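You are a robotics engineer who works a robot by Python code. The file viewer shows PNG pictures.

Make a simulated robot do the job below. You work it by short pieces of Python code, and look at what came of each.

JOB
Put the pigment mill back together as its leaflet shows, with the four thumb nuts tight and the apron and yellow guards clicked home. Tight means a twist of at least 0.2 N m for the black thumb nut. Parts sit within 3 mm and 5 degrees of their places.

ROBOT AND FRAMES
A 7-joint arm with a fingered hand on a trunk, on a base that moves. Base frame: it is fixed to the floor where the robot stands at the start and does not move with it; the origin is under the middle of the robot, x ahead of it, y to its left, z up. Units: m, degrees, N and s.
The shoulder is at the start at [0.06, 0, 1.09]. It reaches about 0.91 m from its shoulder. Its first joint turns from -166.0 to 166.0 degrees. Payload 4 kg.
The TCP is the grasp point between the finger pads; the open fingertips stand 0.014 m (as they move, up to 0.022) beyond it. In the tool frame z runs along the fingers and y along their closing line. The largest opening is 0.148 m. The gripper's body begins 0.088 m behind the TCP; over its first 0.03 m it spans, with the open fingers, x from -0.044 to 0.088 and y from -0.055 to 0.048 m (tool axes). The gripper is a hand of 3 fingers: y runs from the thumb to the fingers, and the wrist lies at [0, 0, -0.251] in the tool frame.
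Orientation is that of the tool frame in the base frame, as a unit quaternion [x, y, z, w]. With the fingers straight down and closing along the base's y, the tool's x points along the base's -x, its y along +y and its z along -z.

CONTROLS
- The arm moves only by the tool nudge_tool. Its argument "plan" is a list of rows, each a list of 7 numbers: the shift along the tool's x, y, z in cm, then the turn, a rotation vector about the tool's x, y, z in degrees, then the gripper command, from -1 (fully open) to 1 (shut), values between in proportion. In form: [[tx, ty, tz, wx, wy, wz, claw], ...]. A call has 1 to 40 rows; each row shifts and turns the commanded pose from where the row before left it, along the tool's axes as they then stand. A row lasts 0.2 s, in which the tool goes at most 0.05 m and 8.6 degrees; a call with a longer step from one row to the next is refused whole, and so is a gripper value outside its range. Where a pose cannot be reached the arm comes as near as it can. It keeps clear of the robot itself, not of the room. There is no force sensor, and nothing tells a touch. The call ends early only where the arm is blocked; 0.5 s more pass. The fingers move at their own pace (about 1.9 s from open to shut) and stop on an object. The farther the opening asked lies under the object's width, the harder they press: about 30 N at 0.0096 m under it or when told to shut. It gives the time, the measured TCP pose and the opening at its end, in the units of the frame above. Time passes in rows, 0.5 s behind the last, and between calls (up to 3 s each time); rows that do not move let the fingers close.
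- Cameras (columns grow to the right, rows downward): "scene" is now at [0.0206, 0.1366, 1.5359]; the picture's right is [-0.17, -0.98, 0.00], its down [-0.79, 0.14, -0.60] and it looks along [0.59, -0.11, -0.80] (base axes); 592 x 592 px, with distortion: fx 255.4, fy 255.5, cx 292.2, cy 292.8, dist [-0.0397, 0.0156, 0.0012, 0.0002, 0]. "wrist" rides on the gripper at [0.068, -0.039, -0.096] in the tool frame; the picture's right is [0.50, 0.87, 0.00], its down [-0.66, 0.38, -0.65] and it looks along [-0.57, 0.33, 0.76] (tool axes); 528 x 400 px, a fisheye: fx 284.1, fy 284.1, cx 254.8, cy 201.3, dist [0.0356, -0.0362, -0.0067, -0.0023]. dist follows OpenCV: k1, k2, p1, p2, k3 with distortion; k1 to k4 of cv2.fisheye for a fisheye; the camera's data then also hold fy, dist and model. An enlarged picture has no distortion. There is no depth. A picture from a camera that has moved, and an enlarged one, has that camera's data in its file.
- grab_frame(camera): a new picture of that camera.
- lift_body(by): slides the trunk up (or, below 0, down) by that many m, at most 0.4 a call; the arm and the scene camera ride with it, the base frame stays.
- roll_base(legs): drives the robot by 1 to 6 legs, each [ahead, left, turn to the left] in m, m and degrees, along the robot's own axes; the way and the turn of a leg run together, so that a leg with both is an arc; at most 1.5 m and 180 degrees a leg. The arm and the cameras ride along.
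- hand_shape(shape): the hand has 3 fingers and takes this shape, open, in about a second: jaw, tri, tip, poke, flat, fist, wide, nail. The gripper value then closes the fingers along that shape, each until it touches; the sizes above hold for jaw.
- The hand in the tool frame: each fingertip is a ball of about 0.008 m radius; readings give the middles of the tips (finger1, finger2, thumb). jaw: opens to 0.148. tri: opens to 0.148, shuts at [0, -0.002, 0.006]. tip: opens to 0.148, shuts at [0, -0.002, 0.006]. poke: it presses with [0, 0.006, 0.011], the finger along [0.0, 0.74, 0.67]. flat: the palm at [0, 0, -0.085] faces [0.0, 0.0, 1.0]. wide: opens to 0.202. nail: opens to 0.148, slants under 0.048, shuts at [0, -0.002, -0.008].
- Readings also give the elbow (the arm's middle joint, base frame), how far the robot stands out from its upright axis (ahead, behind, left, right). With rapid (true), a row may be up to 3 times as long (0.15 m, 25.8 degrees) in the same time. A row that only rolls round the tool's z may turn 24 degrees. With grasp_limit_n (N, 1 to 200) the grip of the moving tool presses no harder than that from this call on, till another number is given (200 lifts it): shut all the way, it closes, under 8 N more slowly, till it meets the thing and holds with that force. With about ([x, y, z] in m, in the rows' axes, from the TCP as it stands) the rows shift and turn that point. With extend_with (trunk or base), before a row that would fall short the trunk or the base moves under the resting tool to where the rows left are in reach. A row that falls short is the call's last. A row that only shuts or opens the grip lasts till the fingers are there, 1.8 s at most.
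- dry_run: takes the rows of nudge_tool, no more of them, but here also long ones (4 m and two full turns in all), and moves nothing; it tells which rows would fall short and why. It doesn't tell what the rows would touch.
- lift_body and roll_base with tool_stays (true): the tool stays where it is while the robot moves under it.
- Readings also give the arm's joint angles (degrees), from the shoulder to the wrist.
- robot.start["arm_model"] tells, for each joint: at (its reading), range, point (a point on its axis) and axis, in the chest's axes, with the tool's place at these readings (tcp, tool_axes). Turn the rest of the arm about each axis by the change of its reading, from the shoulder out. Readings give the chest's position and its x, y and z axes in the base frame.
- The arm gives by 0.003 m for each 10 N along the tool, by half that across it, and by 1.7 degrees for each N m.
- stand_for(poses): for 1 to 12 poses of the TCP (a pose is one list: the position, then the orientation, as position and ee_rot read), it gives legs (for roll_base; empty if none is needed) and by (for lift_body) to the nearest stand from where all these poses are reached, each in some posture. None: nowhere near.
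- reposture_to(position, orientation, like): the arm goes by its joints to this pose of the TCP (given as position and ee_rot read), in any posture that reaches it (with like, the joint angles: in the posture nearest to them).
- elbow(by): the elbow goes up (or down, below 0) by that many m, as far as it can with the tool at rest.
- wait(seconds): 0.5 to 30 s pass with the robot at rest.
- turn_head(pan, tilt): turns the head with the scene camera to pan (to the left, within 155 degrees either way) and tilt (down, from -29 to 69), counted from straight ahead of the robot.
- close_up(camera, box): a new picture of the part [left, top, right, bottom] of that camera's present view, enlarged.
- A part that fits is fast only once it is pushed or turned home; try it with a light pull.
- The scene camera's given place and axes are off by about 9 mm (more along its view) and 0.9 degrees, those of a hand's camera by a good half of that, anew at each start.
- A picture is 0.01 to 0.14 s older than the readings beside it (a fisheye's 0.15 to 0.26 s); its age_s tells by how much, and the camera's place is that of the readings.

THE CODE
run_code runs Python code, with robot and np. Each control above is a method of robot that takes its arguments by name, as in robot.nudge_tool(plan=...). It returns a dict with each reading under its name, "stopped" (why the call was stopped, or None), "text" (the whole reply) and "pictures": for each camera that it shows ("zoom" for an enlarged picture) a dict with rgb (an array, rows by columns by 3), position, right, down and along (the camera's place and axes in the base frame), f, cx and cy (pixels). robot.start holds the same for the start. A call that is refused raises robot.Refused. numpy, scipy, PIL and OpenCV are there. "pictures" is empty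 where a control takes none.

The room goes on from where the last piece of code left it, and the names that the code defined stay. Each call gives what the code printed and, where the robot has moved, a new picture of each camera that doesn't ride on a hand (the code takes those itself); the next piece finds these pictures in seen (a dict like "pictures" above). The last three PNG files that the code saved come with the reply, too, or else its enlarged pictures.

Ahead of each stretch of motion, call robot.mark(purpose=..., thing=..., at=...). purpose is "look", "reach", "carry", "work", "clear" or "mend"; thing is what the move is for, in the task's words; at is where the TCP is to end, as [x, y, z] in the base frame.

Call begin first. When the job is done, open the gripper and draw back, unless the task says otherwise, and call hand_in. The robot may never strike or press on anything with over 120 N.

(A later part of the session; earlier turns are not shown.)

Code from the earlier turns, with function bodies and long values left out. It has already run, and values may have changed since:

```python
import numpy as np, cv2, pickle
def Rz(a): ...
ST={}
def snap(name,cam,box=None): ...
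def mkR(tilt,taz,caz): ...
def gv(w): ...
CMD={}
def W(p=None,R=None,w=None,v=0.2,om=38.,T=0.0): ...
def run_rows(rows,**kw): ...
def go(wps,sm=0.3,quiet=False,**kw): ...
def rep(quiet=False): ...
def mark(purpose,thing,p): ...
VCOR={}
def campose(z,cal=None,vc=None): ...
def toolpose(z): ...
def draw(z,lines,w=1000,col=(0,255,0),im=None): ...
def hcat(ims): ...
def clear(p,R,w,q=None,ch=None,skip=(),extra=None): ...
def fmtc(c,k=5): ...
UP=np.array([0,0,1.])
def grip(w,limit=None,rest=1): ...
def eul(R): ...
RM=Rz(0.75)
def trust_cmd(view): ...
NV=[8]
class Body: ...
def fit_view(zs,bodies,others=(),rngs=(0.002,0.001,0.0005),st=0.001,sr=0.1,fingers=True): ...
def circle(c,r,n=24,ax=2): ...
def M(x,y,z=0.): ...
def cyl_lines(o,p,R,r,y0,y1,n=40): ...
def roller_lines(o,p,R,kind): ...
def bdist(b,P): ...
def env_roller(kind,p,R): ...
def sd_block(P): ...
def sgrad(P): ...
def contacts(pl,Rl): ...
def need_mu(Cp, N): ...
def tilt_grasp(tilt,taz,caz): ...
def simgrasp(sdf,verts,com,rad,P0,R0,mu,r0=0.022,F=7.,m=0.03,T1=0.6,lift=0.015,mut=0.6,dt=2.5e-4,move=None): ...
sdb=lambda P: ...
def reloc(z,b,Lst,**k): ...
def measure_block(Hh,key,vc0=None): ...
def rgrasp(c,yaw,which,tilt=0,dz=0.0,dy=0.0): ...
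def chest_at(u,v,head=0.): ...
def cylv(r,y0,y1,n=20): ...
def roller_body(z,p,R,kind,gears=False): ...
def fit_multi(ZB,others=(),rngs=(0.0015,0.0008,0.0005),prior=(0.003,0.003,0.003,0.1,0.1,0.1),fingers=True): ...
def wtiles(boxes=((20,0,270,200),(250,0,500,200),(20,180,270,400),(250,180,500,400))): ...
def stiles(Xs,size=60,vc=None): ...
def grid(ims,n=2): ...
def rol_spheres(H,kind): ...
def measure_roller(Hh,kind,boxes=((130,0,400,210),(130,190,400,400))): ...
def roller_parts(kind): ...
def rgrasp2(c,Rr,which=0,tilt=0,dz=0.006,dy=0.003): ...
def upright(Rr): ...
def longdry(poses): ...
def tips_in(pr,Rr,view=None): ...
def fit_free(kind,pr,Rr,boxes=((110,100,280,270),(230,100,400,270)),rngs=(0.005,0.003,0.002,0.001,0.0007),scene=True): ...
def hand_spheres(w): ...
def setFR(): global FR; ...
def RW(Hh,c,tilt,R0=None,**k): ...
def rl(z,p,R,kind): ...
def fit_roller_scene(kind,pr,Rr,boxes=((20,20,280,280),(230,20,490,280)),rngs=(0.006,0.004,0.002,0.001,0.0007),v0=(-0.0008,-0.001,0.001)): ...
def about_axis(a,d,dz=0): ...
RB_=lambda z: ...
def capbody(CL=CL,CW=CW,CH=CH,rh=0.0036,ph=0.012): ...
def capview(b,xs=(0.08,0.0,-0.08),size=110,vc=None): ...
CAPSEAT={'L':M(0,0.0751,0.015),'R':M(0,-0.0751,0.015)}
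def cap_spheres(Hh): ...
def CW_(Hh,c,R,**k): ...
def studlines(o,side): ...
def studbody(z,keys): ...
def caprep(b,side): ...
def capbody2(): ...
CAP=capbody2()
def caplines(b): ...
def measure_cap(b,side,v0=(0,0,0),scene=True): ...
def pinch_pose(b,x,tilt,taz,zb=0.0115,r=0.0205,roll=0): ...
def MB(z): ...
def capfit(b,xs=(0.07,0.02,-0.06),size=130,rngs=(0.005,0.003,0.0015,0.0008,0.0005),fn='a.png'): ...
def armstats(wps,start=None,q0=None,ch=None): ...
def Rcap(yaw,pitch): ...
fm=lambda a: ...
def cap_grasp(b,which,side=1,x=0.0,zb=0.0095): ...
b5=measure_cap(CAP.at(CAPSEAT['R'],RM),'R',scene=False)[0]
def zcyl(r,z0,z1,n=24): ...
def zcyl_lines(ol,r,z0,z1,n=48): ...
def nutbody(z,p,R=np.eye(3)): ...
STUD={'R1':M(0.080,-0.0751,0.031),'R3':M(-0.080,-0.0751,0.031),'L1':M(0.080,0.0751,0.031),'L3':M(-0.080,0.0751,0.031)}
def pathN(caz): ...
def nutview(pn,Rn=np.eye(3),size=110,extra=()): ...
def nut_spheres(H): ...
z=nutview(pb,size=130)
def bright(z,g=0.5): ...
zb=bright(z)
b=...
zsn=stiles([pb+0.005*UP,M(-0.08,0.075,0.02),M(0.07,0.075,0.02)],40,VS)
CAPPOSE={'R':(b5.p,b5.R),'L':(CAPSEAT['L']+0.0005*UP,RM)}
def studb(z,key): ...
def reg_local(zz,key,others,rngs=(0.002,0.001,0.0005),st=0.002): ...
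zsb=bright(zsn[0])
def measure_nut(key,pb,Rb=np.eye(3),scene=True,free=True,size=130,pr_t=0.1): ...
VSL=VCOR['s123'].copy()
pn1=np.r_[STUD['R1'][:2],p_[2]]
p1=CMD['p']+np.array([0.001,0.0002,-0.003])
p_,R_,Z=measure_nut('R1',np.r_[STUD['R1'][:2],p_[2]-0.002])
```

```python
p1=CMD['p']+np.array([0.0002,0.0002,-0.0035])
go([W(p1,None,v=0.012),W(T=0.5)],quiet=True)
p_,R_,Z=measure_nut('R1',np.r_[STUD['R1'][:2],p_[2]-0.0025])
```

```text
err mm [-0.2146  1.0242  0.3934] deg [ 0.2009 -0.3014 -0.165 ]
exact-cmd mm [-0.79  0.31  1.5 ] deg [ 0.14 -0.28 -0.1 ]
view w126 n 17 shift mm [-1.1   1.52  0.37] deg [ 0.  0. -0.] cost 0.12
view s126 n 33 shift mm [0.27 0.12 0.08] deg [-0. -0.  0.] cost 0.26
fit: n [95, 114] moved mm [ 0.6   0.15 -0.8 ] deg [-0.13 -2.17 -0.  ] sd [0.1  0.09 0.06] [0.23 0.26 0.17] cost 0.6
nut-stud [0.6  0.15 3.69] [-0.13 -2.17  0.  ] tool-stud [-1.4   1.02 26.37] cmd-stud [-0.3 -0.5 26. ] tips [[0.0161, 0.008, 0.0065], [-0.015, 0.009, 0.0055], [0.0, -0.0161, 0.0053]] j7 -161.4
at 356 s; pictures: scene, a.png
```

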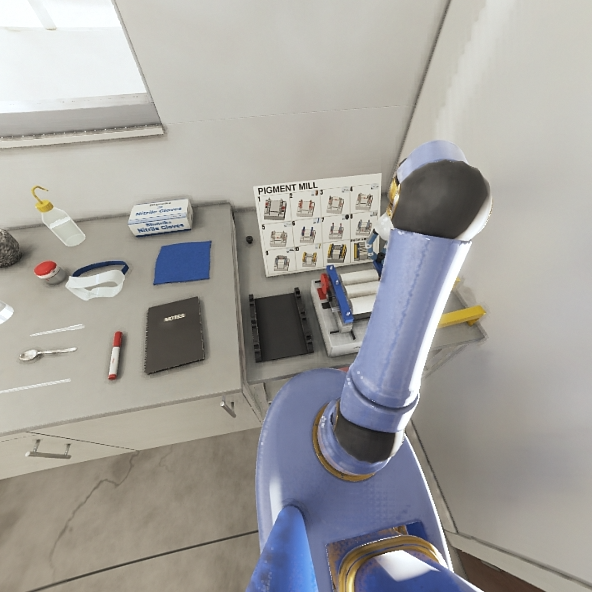

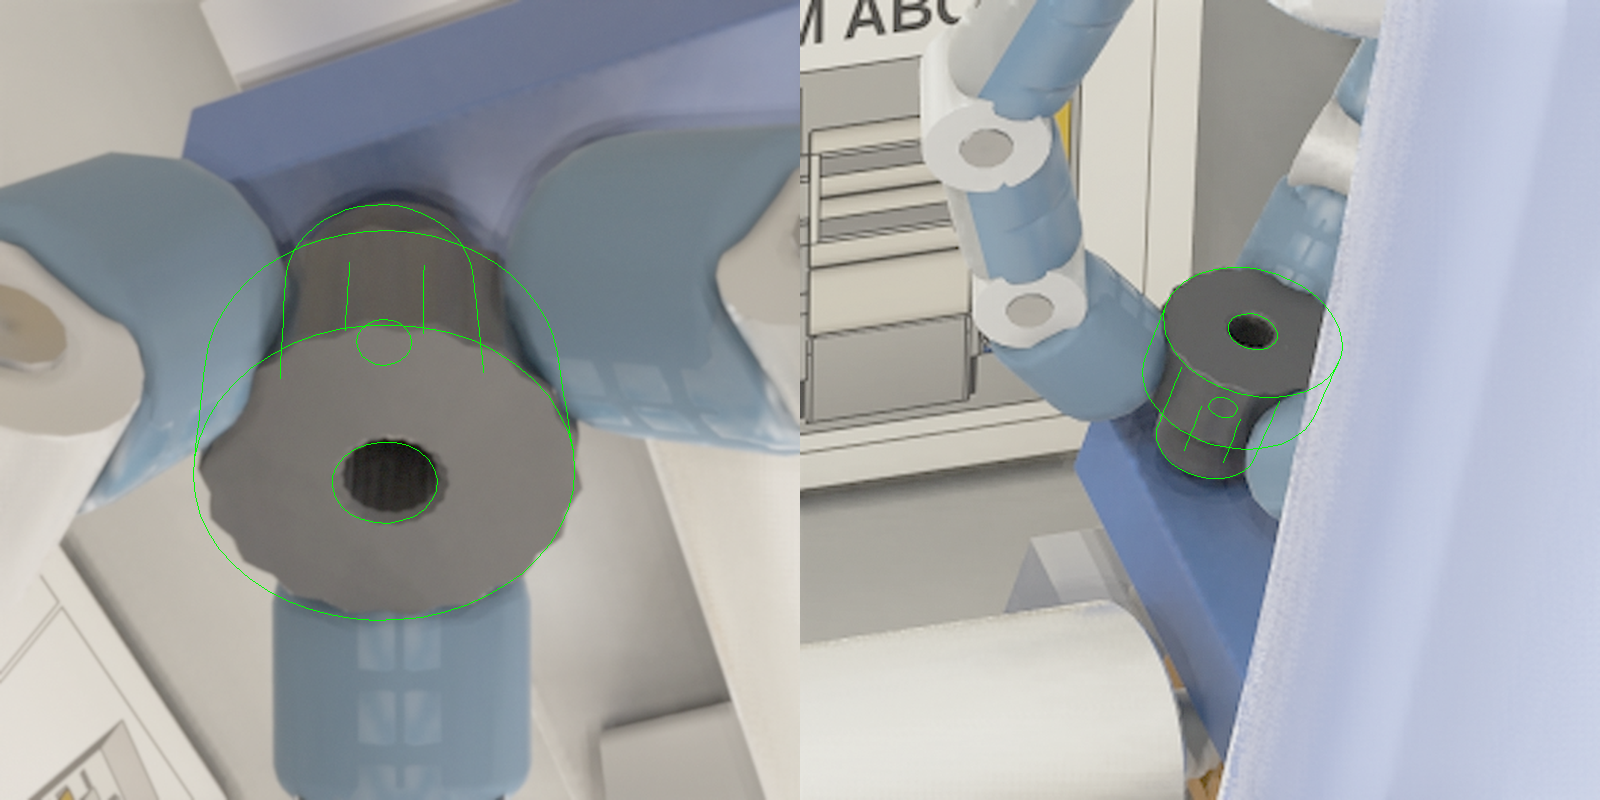

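```python
def roll(deg,w=None,step=24.,rest=2,limit=None,ease=True):
    """pure rolls about the tool's z (positive = clockwise from above)"""
    w=CMD['w'] if w is None else w; s=np.sign(deg); a=abs(deg)
    st=[]
    if ease and a>60: n=int(np.ceil((a-24)/step)); st=[12]+[(a-24)/n]*n+[12]
    else: n=int(np.ceil(a/step)); st=[a/n]*n
    rows=[[0,0,0,0,0,float(s*x),gv(w)] for x in st]+[[0,0,0,0,0,0,gv(w)]]*rest
    kw={} if limit is None else dict(grasp_limit_n=limit)
    r=run_rows(rows,**kw); CMD['R']=CMD['R']@Rz(deg); CMD['w']=w
    if r['stopped']: print('STOPPED',r['text'])
    rep(True); return r
for caz in range(252,-80,-40): print(caz,fmtc(clear(CMD['p'],mkR(0,0,caz),0.04,skip=('stud',)),3))
mark('work','black thumb nut',CMD['p'])
go([W(CMD['p']+np.array([0.0007,-0.0004,-0.0008]),CMD['R']@Rz(7),T=0.2)],sm=0.0,quiet=True)
roll(318)
print(ST['joint angles'],ST['joints allow a turn about the tool\'s z of'])
p_,R_,Z=measure_nut('R1',np.r_[STUD['R1'][:2],p_[2]-0.001],pr_t=0.01)
```

```text
252 capR 12(f1), pinR 17(f1), rol_rear0 26(f1)
212 capR 12(f1), rol_rear0 15(f1), pinR 22(f1)
172 capR 15(th), rol_rear0 19(f1), rol_rear1 31(th)
132 capR 12(th), pinR 17(th), rol_rear0 26(th)
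92 capR 12(th), rol_rear0 15(th), pinR 22(th)
52 capR 15(f2), rol_rear0 19(th), rol_rear1 31(f2)
12 capR 12(f2), pinR 17(f2), rol_rear0 26(f2)
-28 capR 12(f2), rol_rear0 15(f2), pinR 22(f2)
-68 capR 15(f1), rol_rear0 19(f2), rol_rear1 31(f1)
err mm [-0.3449  1.7165  0.9934] deg [ 0.1588 -0.201   0.0175]
err mm [-1.4478  0.3081  0.6934] deg [0.0964 0.062  0.0413]
[-20.1, 46.4, -74.3, 93.2, 45.7, 76.6, 131.9] [50.0, -340.0]
exact-cmd mm [-0.52  1.31  1.38] deg [0.02 0.14 0.03]
view w127 n 31 shift mm [-1.93  0.95  0.57] deg [ 0. -0. -0.] cost 0.3
view s127 n 79 shift mm [0.6  0.37 0.71] deg [-0.   -0.01  0.01] cost 0.46
fit: n [73, 119] moved mm [0.85 0.38 0.7 ] deg [-0.32 -0.81 -0.  ] sd [0.08 0.08 0.06] [0.21 0.23 0.17] cost 0.59
nut-stud [0.85 0.38 3.39] [-0.32 -0.81  0.  ] tool-stud [-1.53  0.05 25.77] cmd-stud [ 0.4 -0.9 25.2] tips [[0.015, 0.0086, 0.0046], [-0.0166, 0.009, 0.006], [0.0, -0.0161, 0.0053]] j7 131.9
at 360 s; pictures: scene, a.png
```

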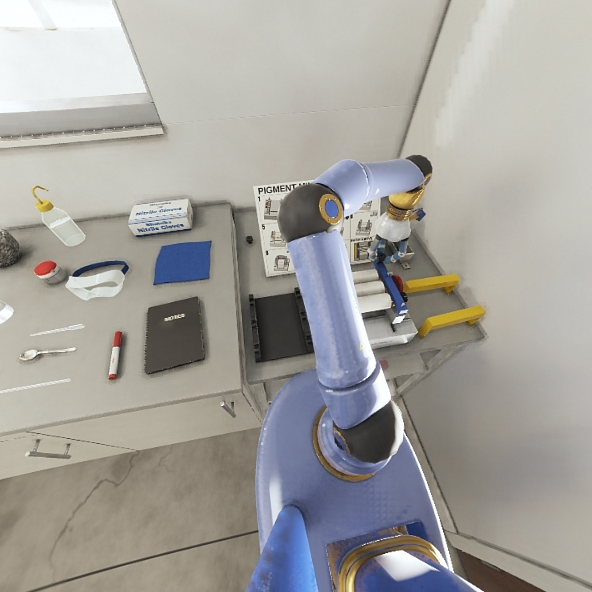

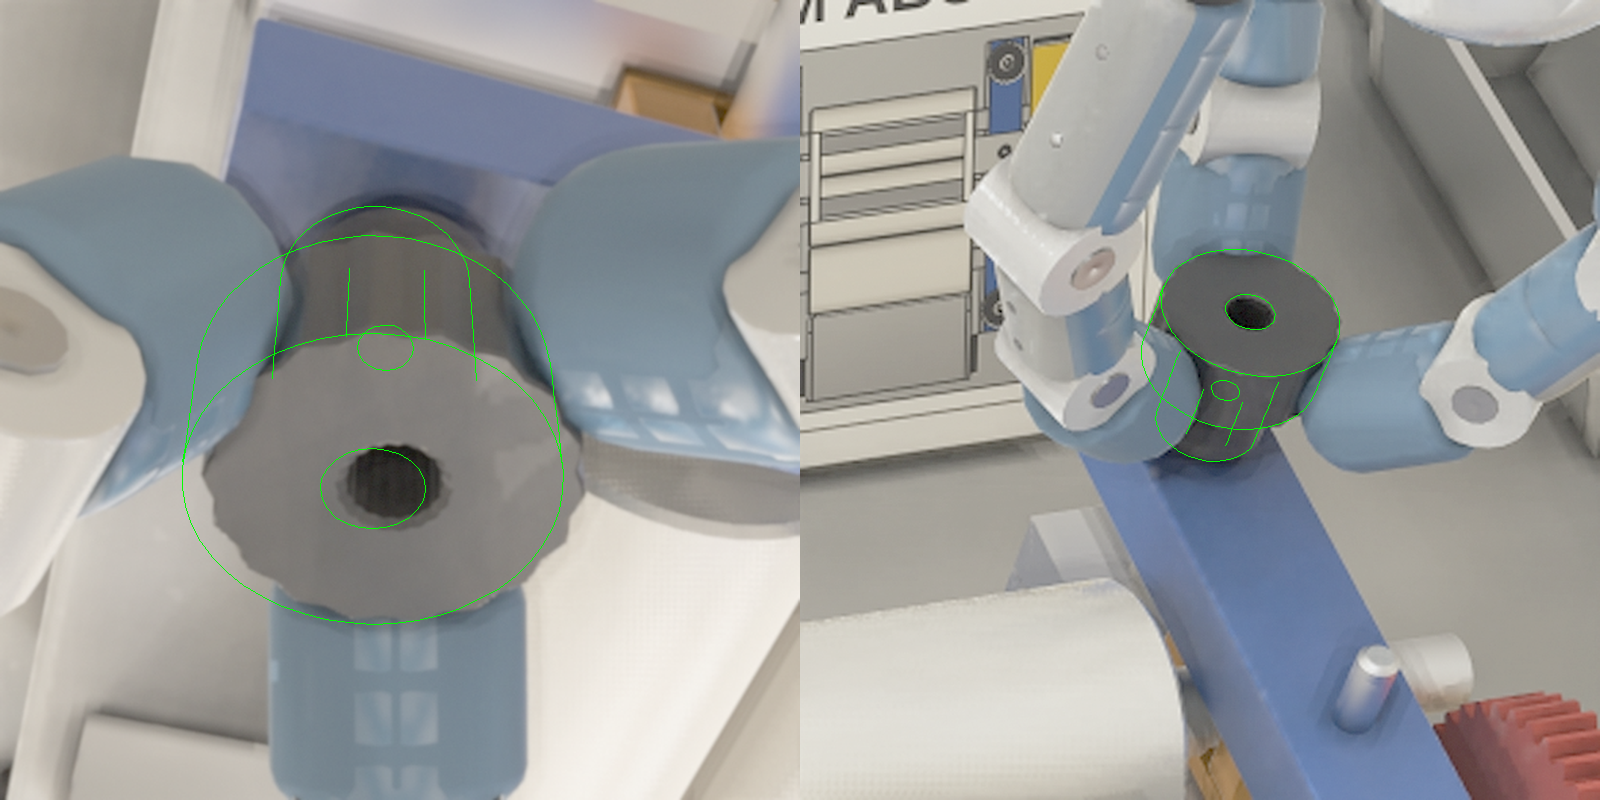

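```python
grip(0.038,rest=0)
zs0=stiles([STUD['R1']+0.012*UP],30,VSL)[0]
roll(-335)
print(ST['joint angles'],ST['joints allow a turn about the tool\'s z of'])
p_,R_,Z=measure_nut('R1',np.r_[STUD['R1'][:2],p_[2]],pr_t=0.01)
draw(bright(zs0),nutbody(zs0,p_).lines()).save('b.png')
```

```text
t 361.6 width 0.0377 r [0.0269 0.028  0.0257] z [0.006  0.0057 0.0062] None
err mm [-0.0327  1.2448 -0.1066] deg [ 0.0396 -0.1074  0.1952]
[24.1, 24.3, -3.5, 93.4, 1.9, 62.2, -170.3] [360.0, -10.0]
exact-cmd mm [2.2  1.07 0.28] deg [ 0.11 -0.19  0.15]
view w128 n 32 shift mm [-0.37  1.42  0.35] deg [ 0.  0. -0.] cost 0.3
view s128 n 49 shift mm [-0.21 -0.06 -0.27] deg [-0.  0. -0.] cost 0.37
fit: n [136, 143] moved mm [-0.8   0.22 -0.43] deg [-0.55 -0.36  0.01] sd [0.08 0.06 0.05] [0.17 0.22 0.17] cost 0.55
nut-stud [-0.8   0.22  2.96] [-0.55 -0.36  0.01] tool-stud [ 0.03  0.52 25.55] cmd-stud [ 0.4 -0.9 25.2] tips [[0.0237, 0.0128, 0.006], [-0.025, 0.0132, 0.0066], [-0.0008, -0.0269, 0.0066]] j7 -170.3
at 365 s; pictures: scene, a.png, b.png
```

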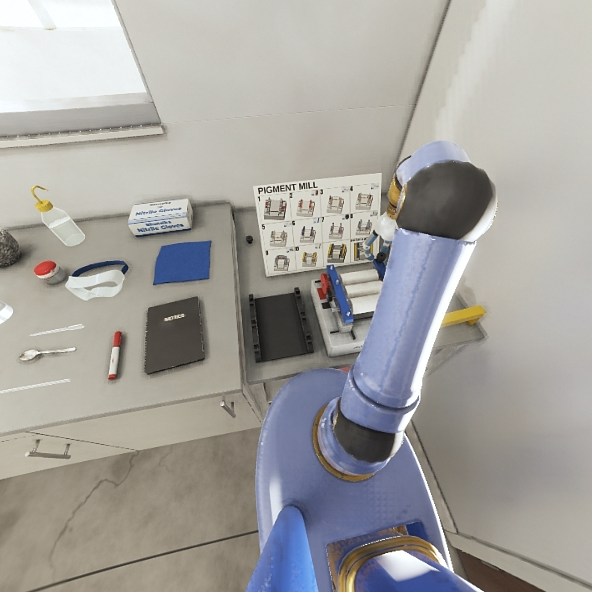

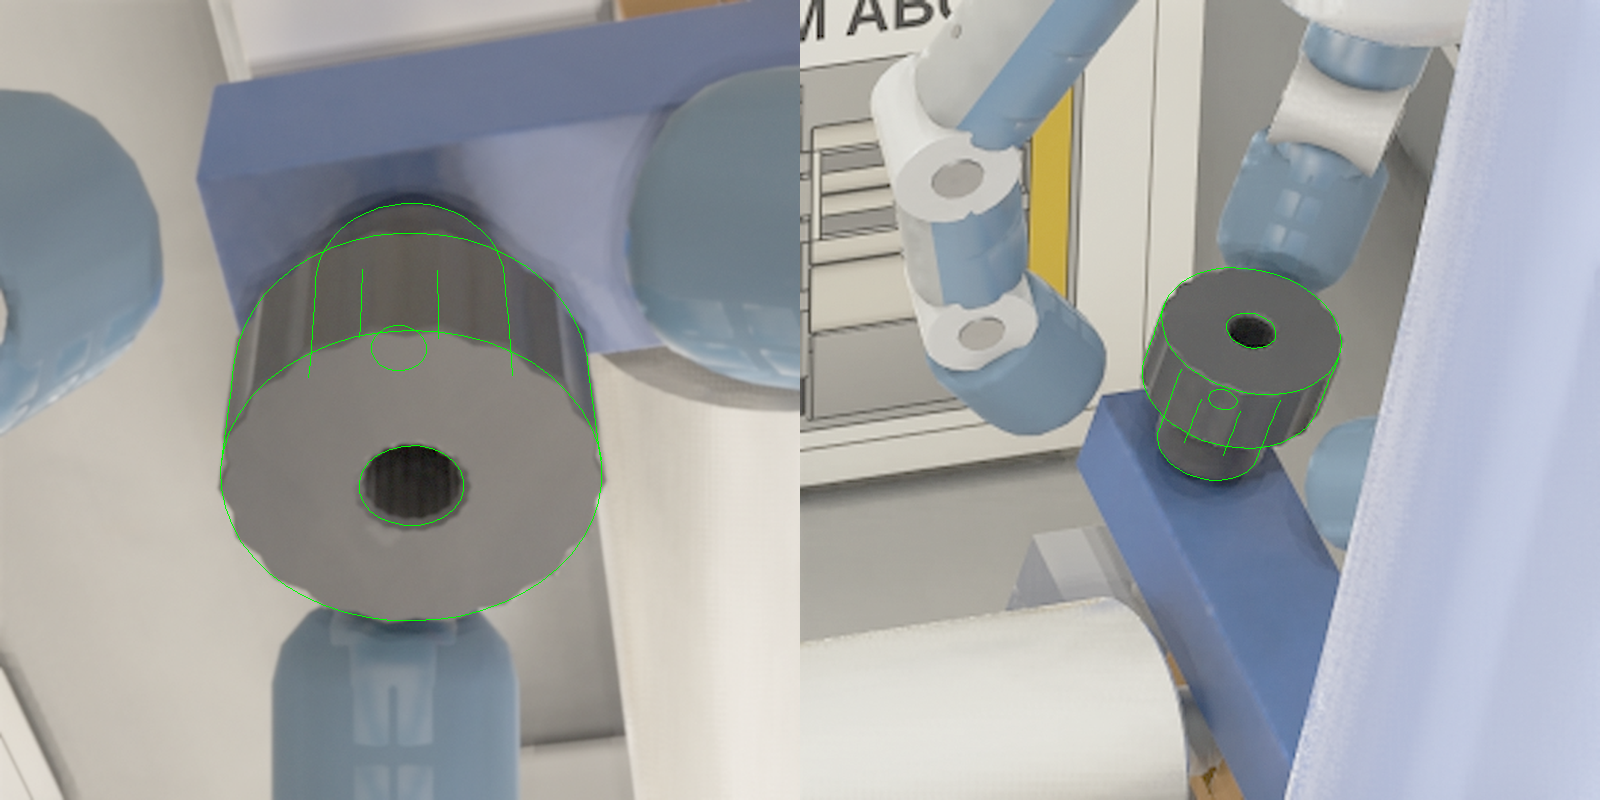

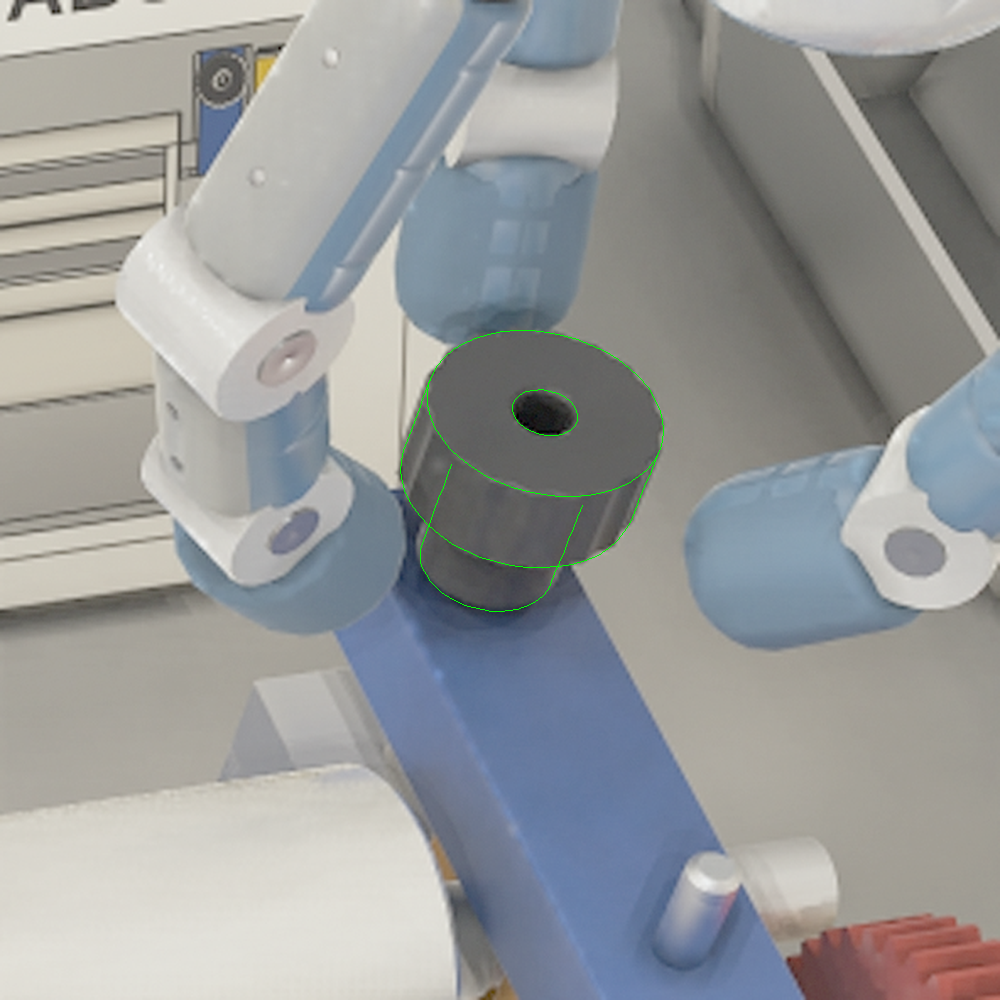

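```python
def knurl(view=None):
    """unrolled picture of the knob's top rim in the hand camera (tool frame), to see slip"""
    NV[0]+=1; n='w%d'%NV[0]; snap(n,'wrist'); trust_cmd(n); z=snap(n+'_0','wrist',(195,120,315,240)); return z
go([W(CMD['p']+np.array([-0.0003,0,-0.0010]),None,w=0.032,T=0.2)],sm=0.0,quiet=True)
grip(0.014,12,rest=2); k0=knurl()
roll(340); k1=knurl()
print(ST['joint angles'],ST['joints allow a turn about the tool\'s z of'])
p_,R_,Z=measure_nut('R1',np.r_[STUD['R1'][:2],p_[2]-0.001],pr_t=0.01)
hcat([draw(bright(k),[],800) for k in (k0,k1)]).save('b.png')
```

```text
err mm [ 1.4615  0.5936 -0.4066] deg [ 0.2265 -0.2828  0.0978]
t 367.3 width 0.0248 r [0.0179 0.017  0.0171] z [0.0043 0.0035 0.0053] None
err mm [ 0.7374  1.0471 -0.5066] deg [-0.1238 -0.4702  0.1763]
[-20.7, 46.5, -74.8, 93.9, 46.4, 76.0, 136.4] [50.0, -350.0]
exact-cmd mm [ 2.    0.97 -0.2 ] deg [-0.08 -0.32  0.19]
view w131 n 29 shift mm [0.02 0.56 0.29] deg [0. 0. 0.] cost 0.17
view s131 n 80 shift mm [0.42 0.33 0.69] deg [-0.   -0.    0.01] cost 0.51
fit: n [120, 96] moved mm [-0.82 -0.11  0.6 ] deg [-0.62  0.46  0.  ] sd [0.08 0.07 0.05] [0.18 0.21 0.17] cost 0.56
nut-stud [-0.82 -0.11  2.56] [-0.62  0.46 -0.  ] tool-stud [ 0.12 -0.34 24.49] cmd-stud [ 0.1 -0.9 24.2] tips [[0.0165, 0.0086, 0.0054], [-0.0164, 0.0081, 0.0056], [0.0004, -0.0171, 0.0053]] j7 136.4
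at 371 s; pictures: scene, a.png, b.png
```

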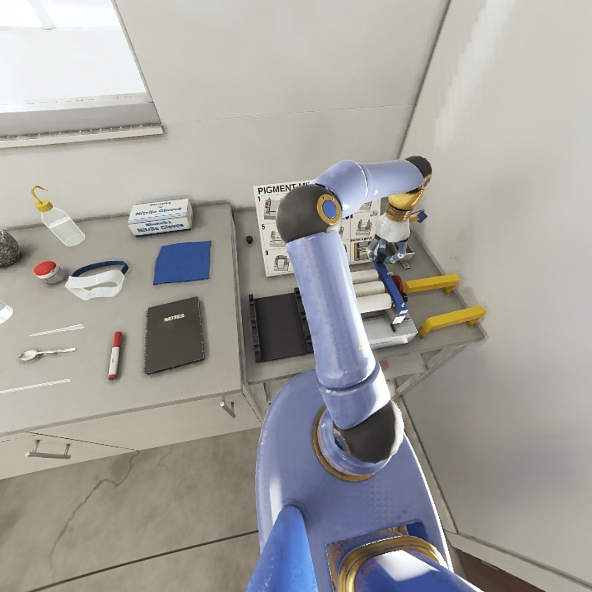

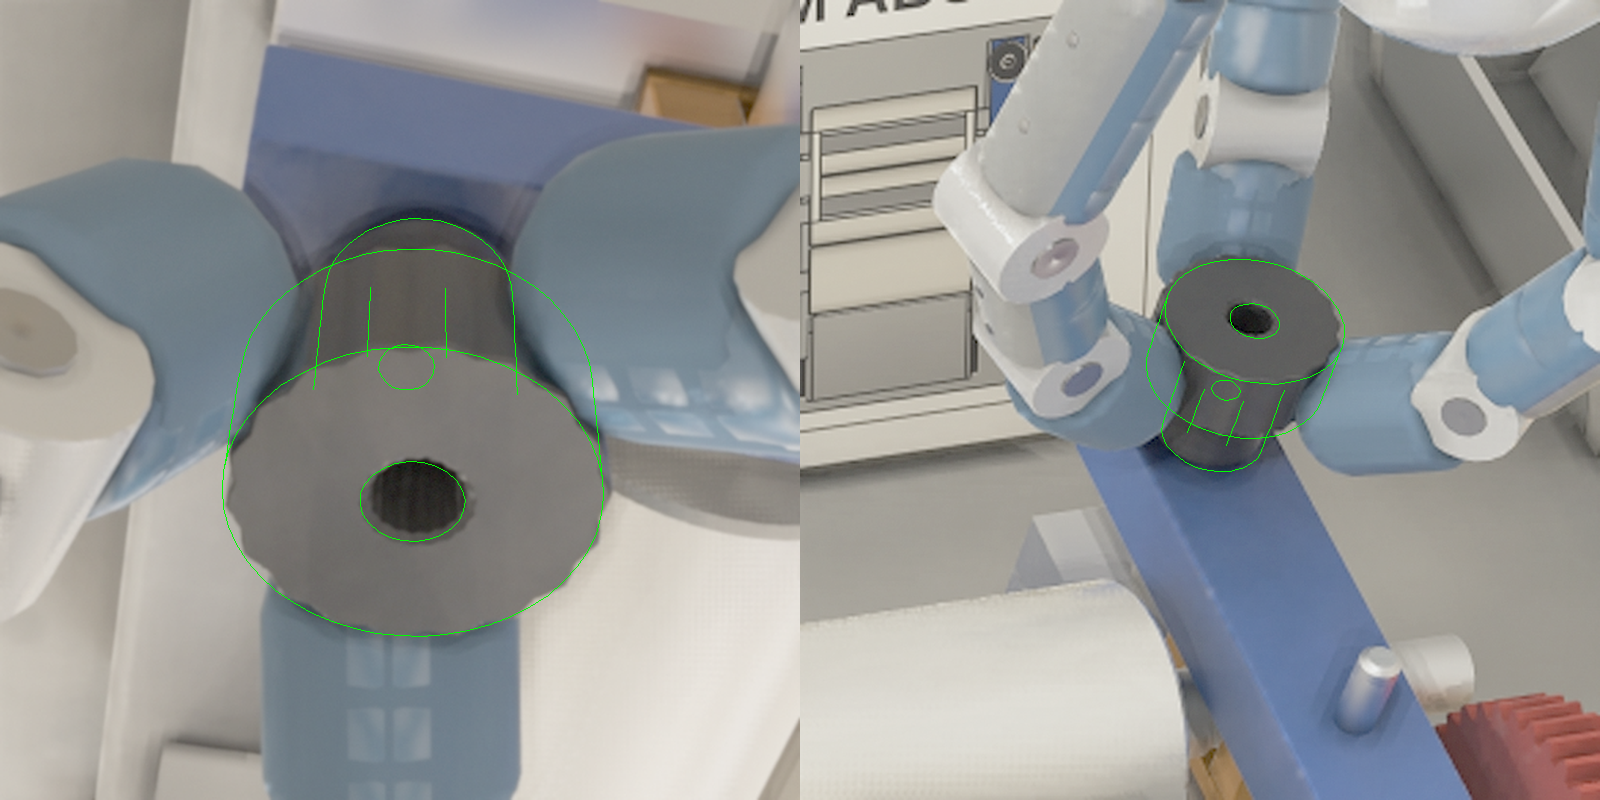

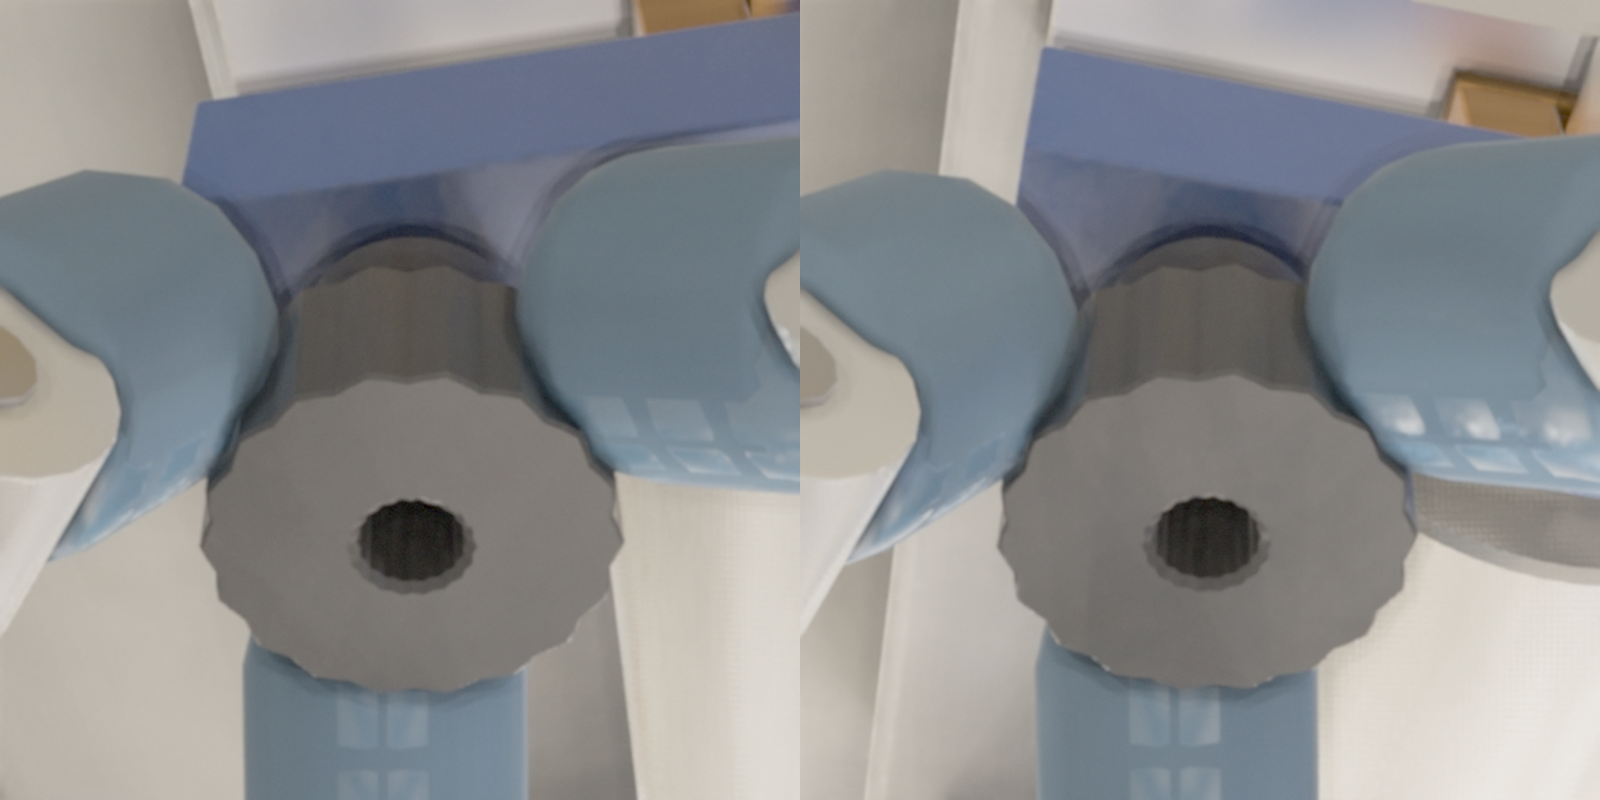

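```python
def stroke(dz=-0.0009,back=340,fwd=340,limit=12,wg=0.014,shift=(0,0)):
    grip(0.037,rest=0)
    roll(-back,rest=0)
    go([W(CMD['p']+np.array([shift[0],shift[1],dz]),None,w=0.032,T=0.2)],sm=0.0,quiet=True)
    grip(wg,limit,rest=1); k0=knurl()
    roll(fwd); k1=knurl(); print(ST['joint angles'],ST['fingertips'])
    hcat([draw(bright(k),[],800) for k in (k0,k1)]).save('b.png'); return k0,k1
k0,k1=stroke()
p_,R_,Z=measure_nut('R1',np.r_[STUD['R1'][:2],p_[2]-0.001],pr_t=0.01)
```

```text
t 372.3 width 0.0362 r [0.0271 0.0256 0.0259] z [0.0065 0.0064 0.0057] None
err mm [ 0.7357  0.5372 -0.1066] deg [ 0.1869 -0.1754  0.0004]
err mm [-0.0118 -0.1271 -0.5066] deg [ 0.1868 -0.1754 -0.1574]
t 379.1 width 0.0217 r [0.0183 0.0186 0.0162] z [0.0055 0.0056 0.0055] None
err mm [ 1.4415  0.4956 -0.0066] deg [ 0.0329 -0.5113 -0.309 ]
[-20.4, 46.4, -74.3, 93.9, 46.3, 75.8, 136.8] [[0.0162, 0.0085, 0.0055], [-0.016, 0.0104, 0.0059], [0.0, -0.0164, 0.006]]
exact-cmd mm [ 0.37  0.63 -0.52] deg [-0.01 -0.36 -0.23]
view w134 n 28 shift mm [-0.12  0.94  0.39] deg [ 0.  0. -0.] cost 0.15
view s134 n 77 shift mm [0.48 0.32 0.72] deg [-0.   -0.01  0.01] cost 0.52
fit: n [106, 97] moved mm [-0.48  0.15  0.12] deg [-0.1  -0.34 -0.  ] sd [0.09 0.08 0.05] [0.22 0.24 0.17] cost 0.6
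nut-stud [-0.48  0.15  1.68] [-0.1  -0.34 -0.  ] tool-stud [-0.02  0.04 23.69] cmd-stud [ 0.1 -0.9 23.3] tips [[0.0162, 0.0085, 0.0055], [-0.016, 0.0104, 0.0059], [0.0, -0.0164, 0.006]] j7 136.8
at 383 s; pictures: scene, b.png, a.png
```

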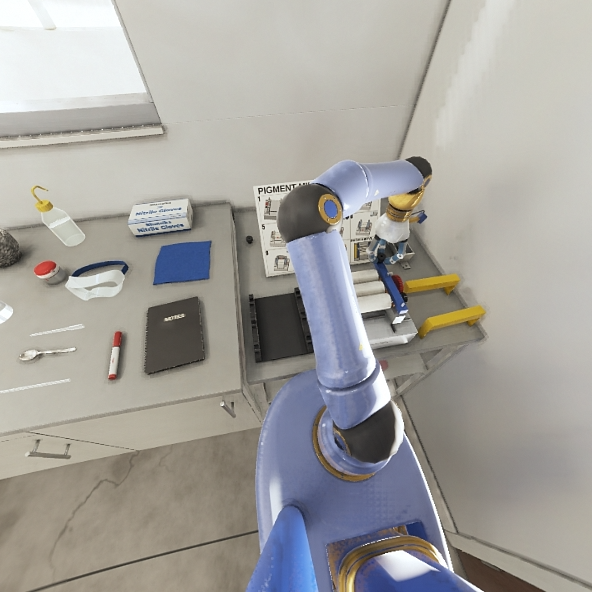

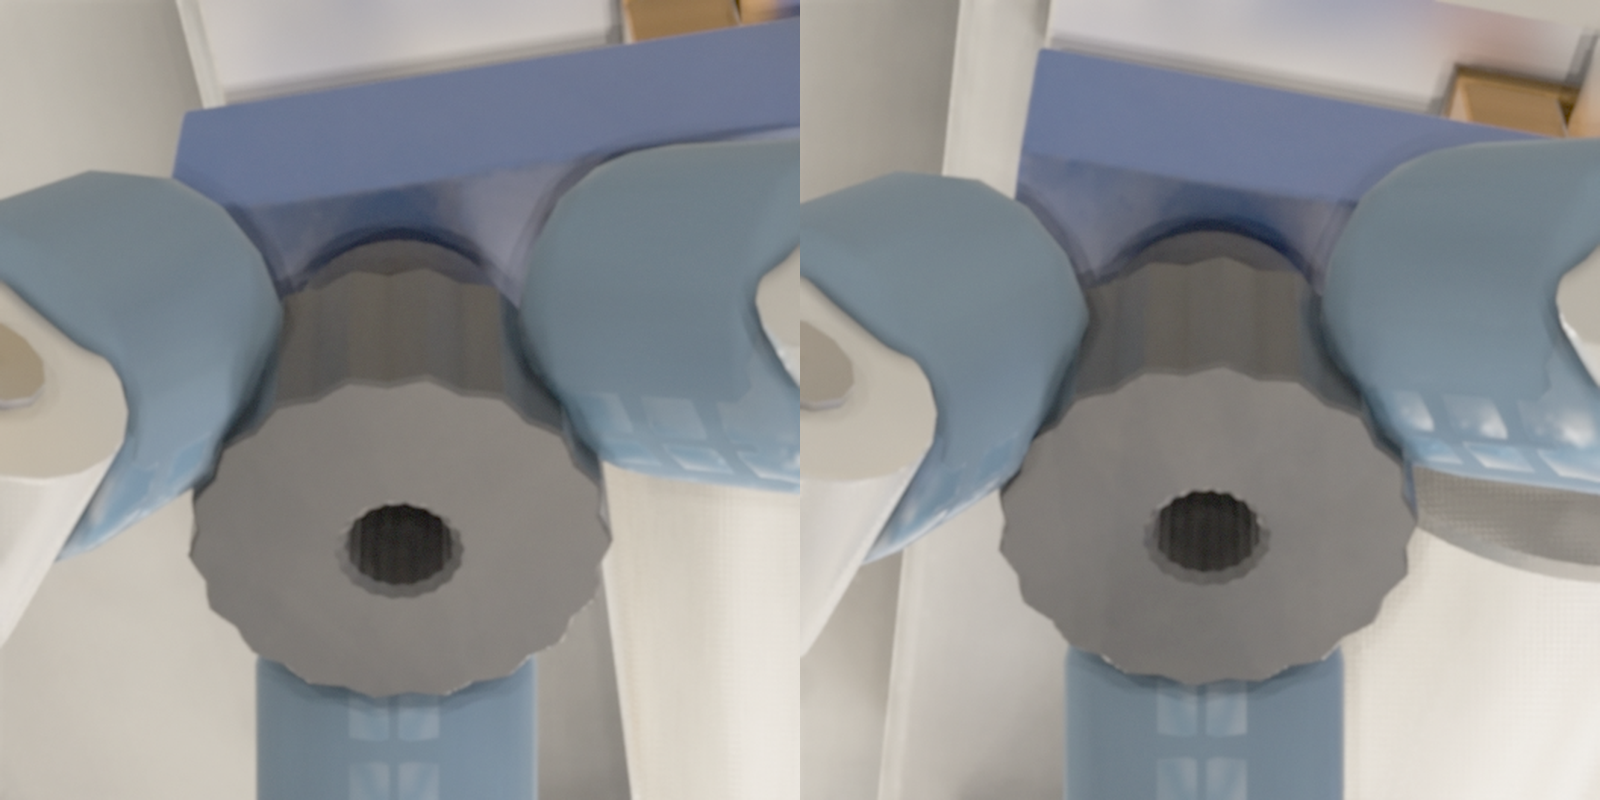

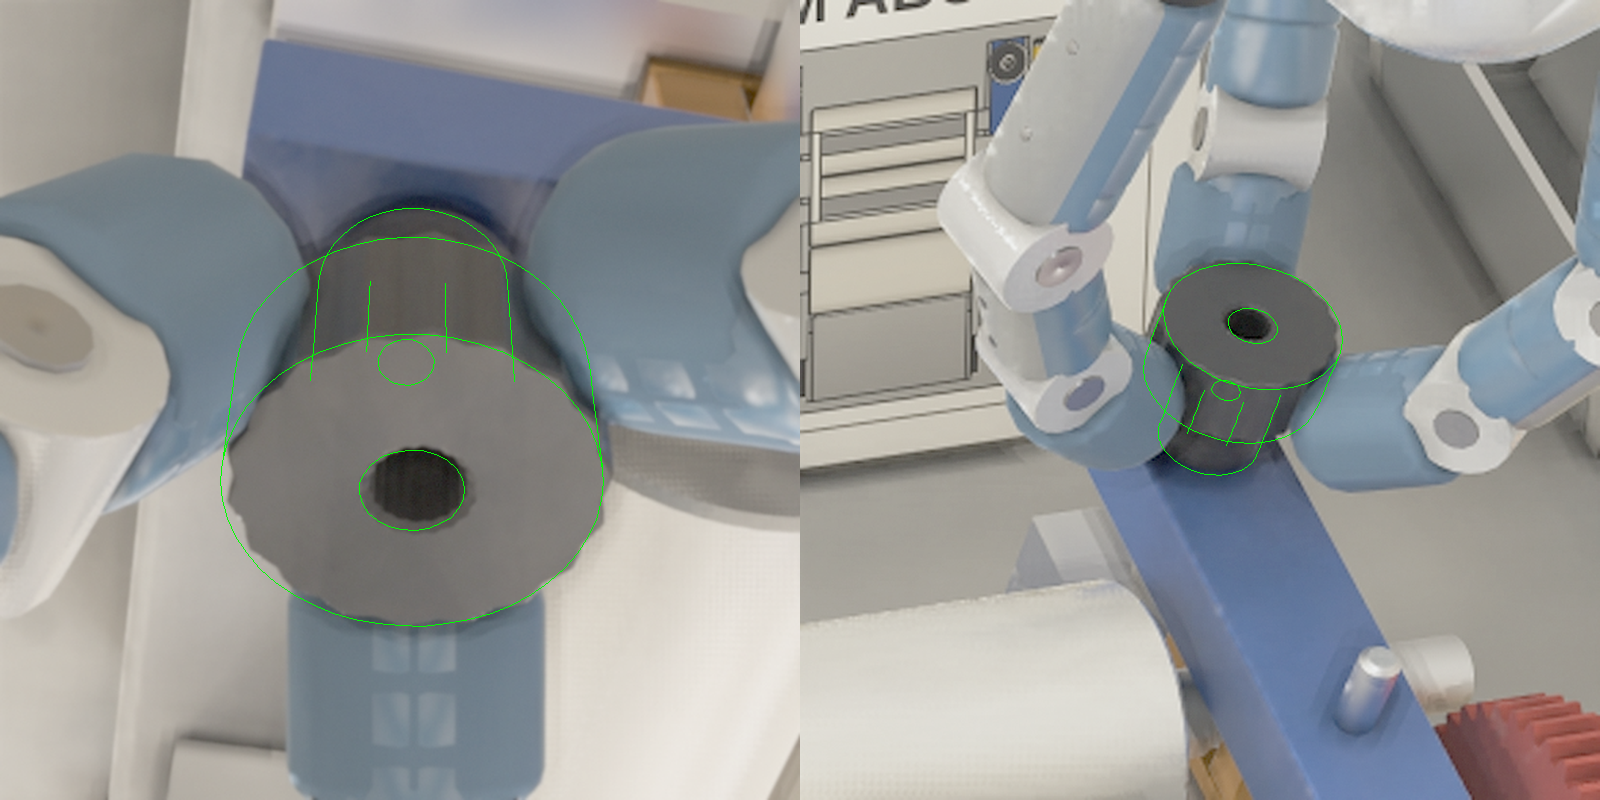

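```python
k0,k1=stroke(fwd=170,shift=(-0.0002,0.0002))
p_,R_,Z=measure_nut('R1',np.r_[STUD['R1'][:2],p_[2]-0.0005],pr_t=0.01,scene=False)
```

```text
t 384.8 width 0.0366 r [0.0266 0.0258 0.026 ] z [0.0063 0.0067 0.006 ] None
err mm [ 0.2623 -0.2849 -1.1066] deg [-0.0397  0.1075  0.0978]
err mm [ 0.0703 -0.4052 -0.6066] deg [ 0.1075  0.0397 -0.1574]
t 390.4 width 0.0214 r [0.0185 0.0181 0.017 ] z [0.0058 0.0058 0.0055] None
err mm [-0.1406  1.0664 -1.5066] deg [-0.0059 -0.2563 -0.4252]
[-0.8, 28.6, -37.2, 94.3, 18.9, 63.4, -13.2] [[0.0151, 0.0081, 0.0045], [-0.0155, 0.0074, 0.0052], [-0.0001, -0.0174, 0.0044]]
exact-cmd mm [ 0.52  0.24 -1.18] deg [-0.08 -0.21 -0.25]
view w137 n 17 shift mm [ 0.    0.3  -0.15] deg [0. 0. 0.] cost 0.62
fit: n [122] moved mm [-0.81 -0.58  0.6 ] deg [-0.35 -0.12 -0.  ] sd [0.11 0.18 0.23] [0.23 0.29 0.17] cost 0.49
nut-stud [-0.81 -0.58  1.78] [-0.35 -0.12 -0.  ] tool-stud [-0.1  -0.4  22.25] cmd-stud [-0.1 -0.7 22.4] tips [[0.0151, 0.0081, 0.0045], [-0.0155, 0.0074, 0.0052], [-0.0001, -0.0174, 0.0044]] j7 -13.2
at 393 s; pictures: scene, b.png, a.png
```

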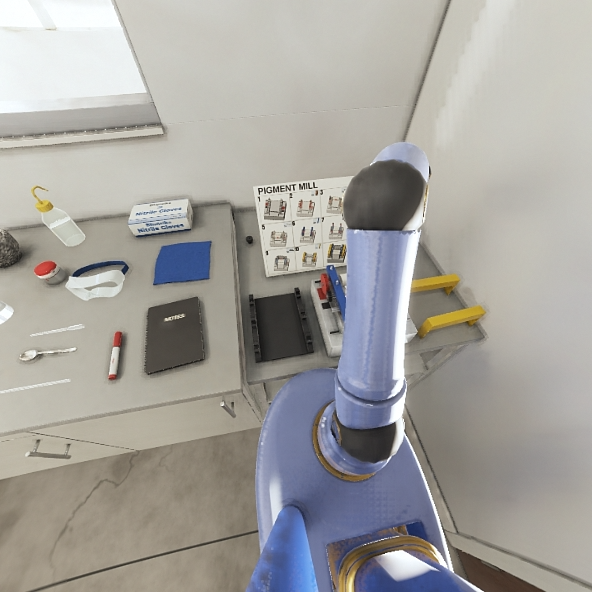

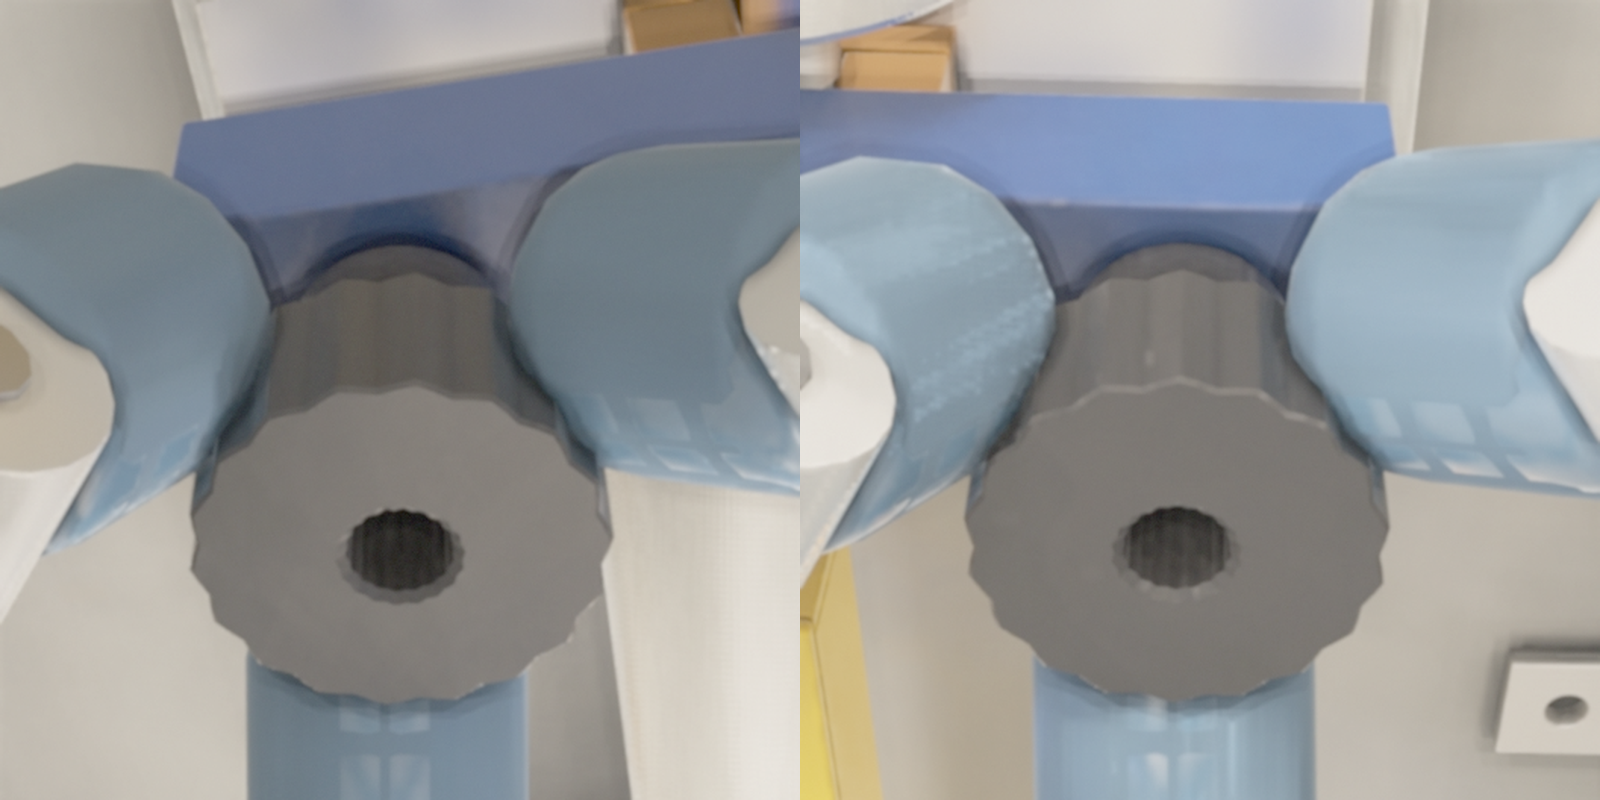

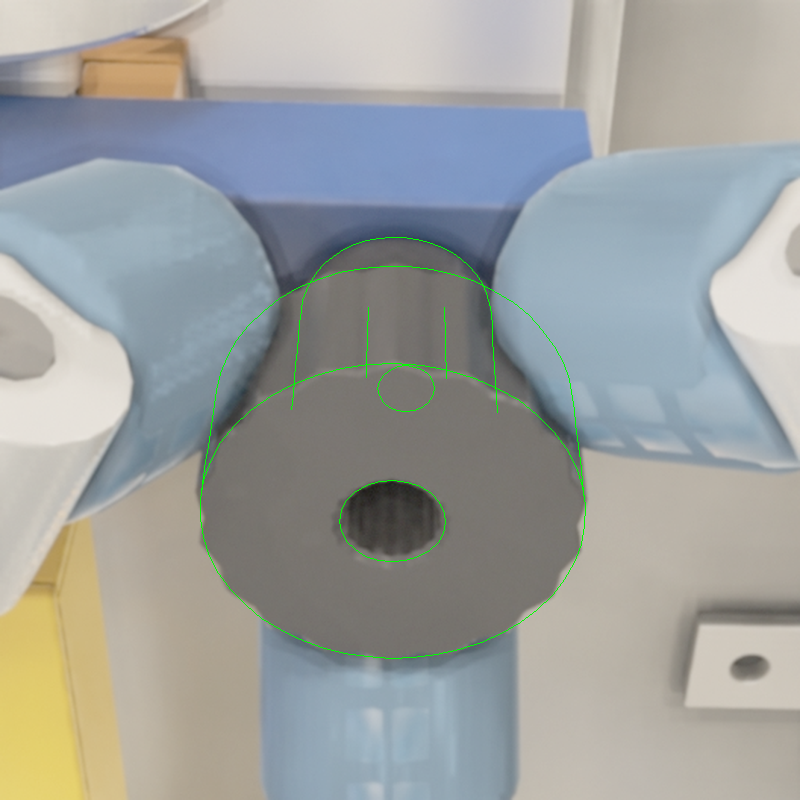

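```python
k0=k1; roll(170); k1=knurl(); print(ST['joint angles'],ST['fingertips'])
hcat([draw(bright(k),[],800) for k in (k0,k1)]).save('b.png')
p_,R_,Z=measure_nut('R1',np.r_[STUD['R1'][:2],STUD['R1'][2]+0.001],pr_t=0.01)
```

```text
err mm [ 0.4839  0.123  -1.1066] deg [ 0.0742 -0.3547  0.0145]
[-20.5, 46.9, -74.8, 94.1, 46.9, 76.0, 136.0] [[0.0155, 0.0091, 0.0052], [-0.0159, 0.0091, 0.005], [0.0001, -0.0162, 0.0062]]
exact-cmd mm [ 1.91 -0.71 -2.31] deg [ 0.02 -0.48  0.06]
view w139 n 21 shift mm [-0.37  0.23  0.1 ] deg [ 0.  0. -0.] cost 0.11
view s139 n 77 shift mm [0.47 0.3  0.71] deg [-0.   -0.    0.01] cost 0.5
fit: n [116, 114] moved mm [-0.7   0.7   0.57] deg [-0.67 -0.17 -0.  ] sd [0.08 0.08 0.05] [0.2  0.2  0.17] cost 0.54
nut-stud [-0.7   0.7   1.57] [-0.67 -0.17 -0.  ] tool-stud [-0.47 -0.47 22.5 ] cmd-stud [-0.1 -0.7 22.4] tips [[0.0155, 0.0091, 0.0052], [-0.0159, 0.0091, 0.005], [0.0001, -0.0162, 0.0062]] j7 136.0
at 395 s; pictures: scene, b.png, a.png
```

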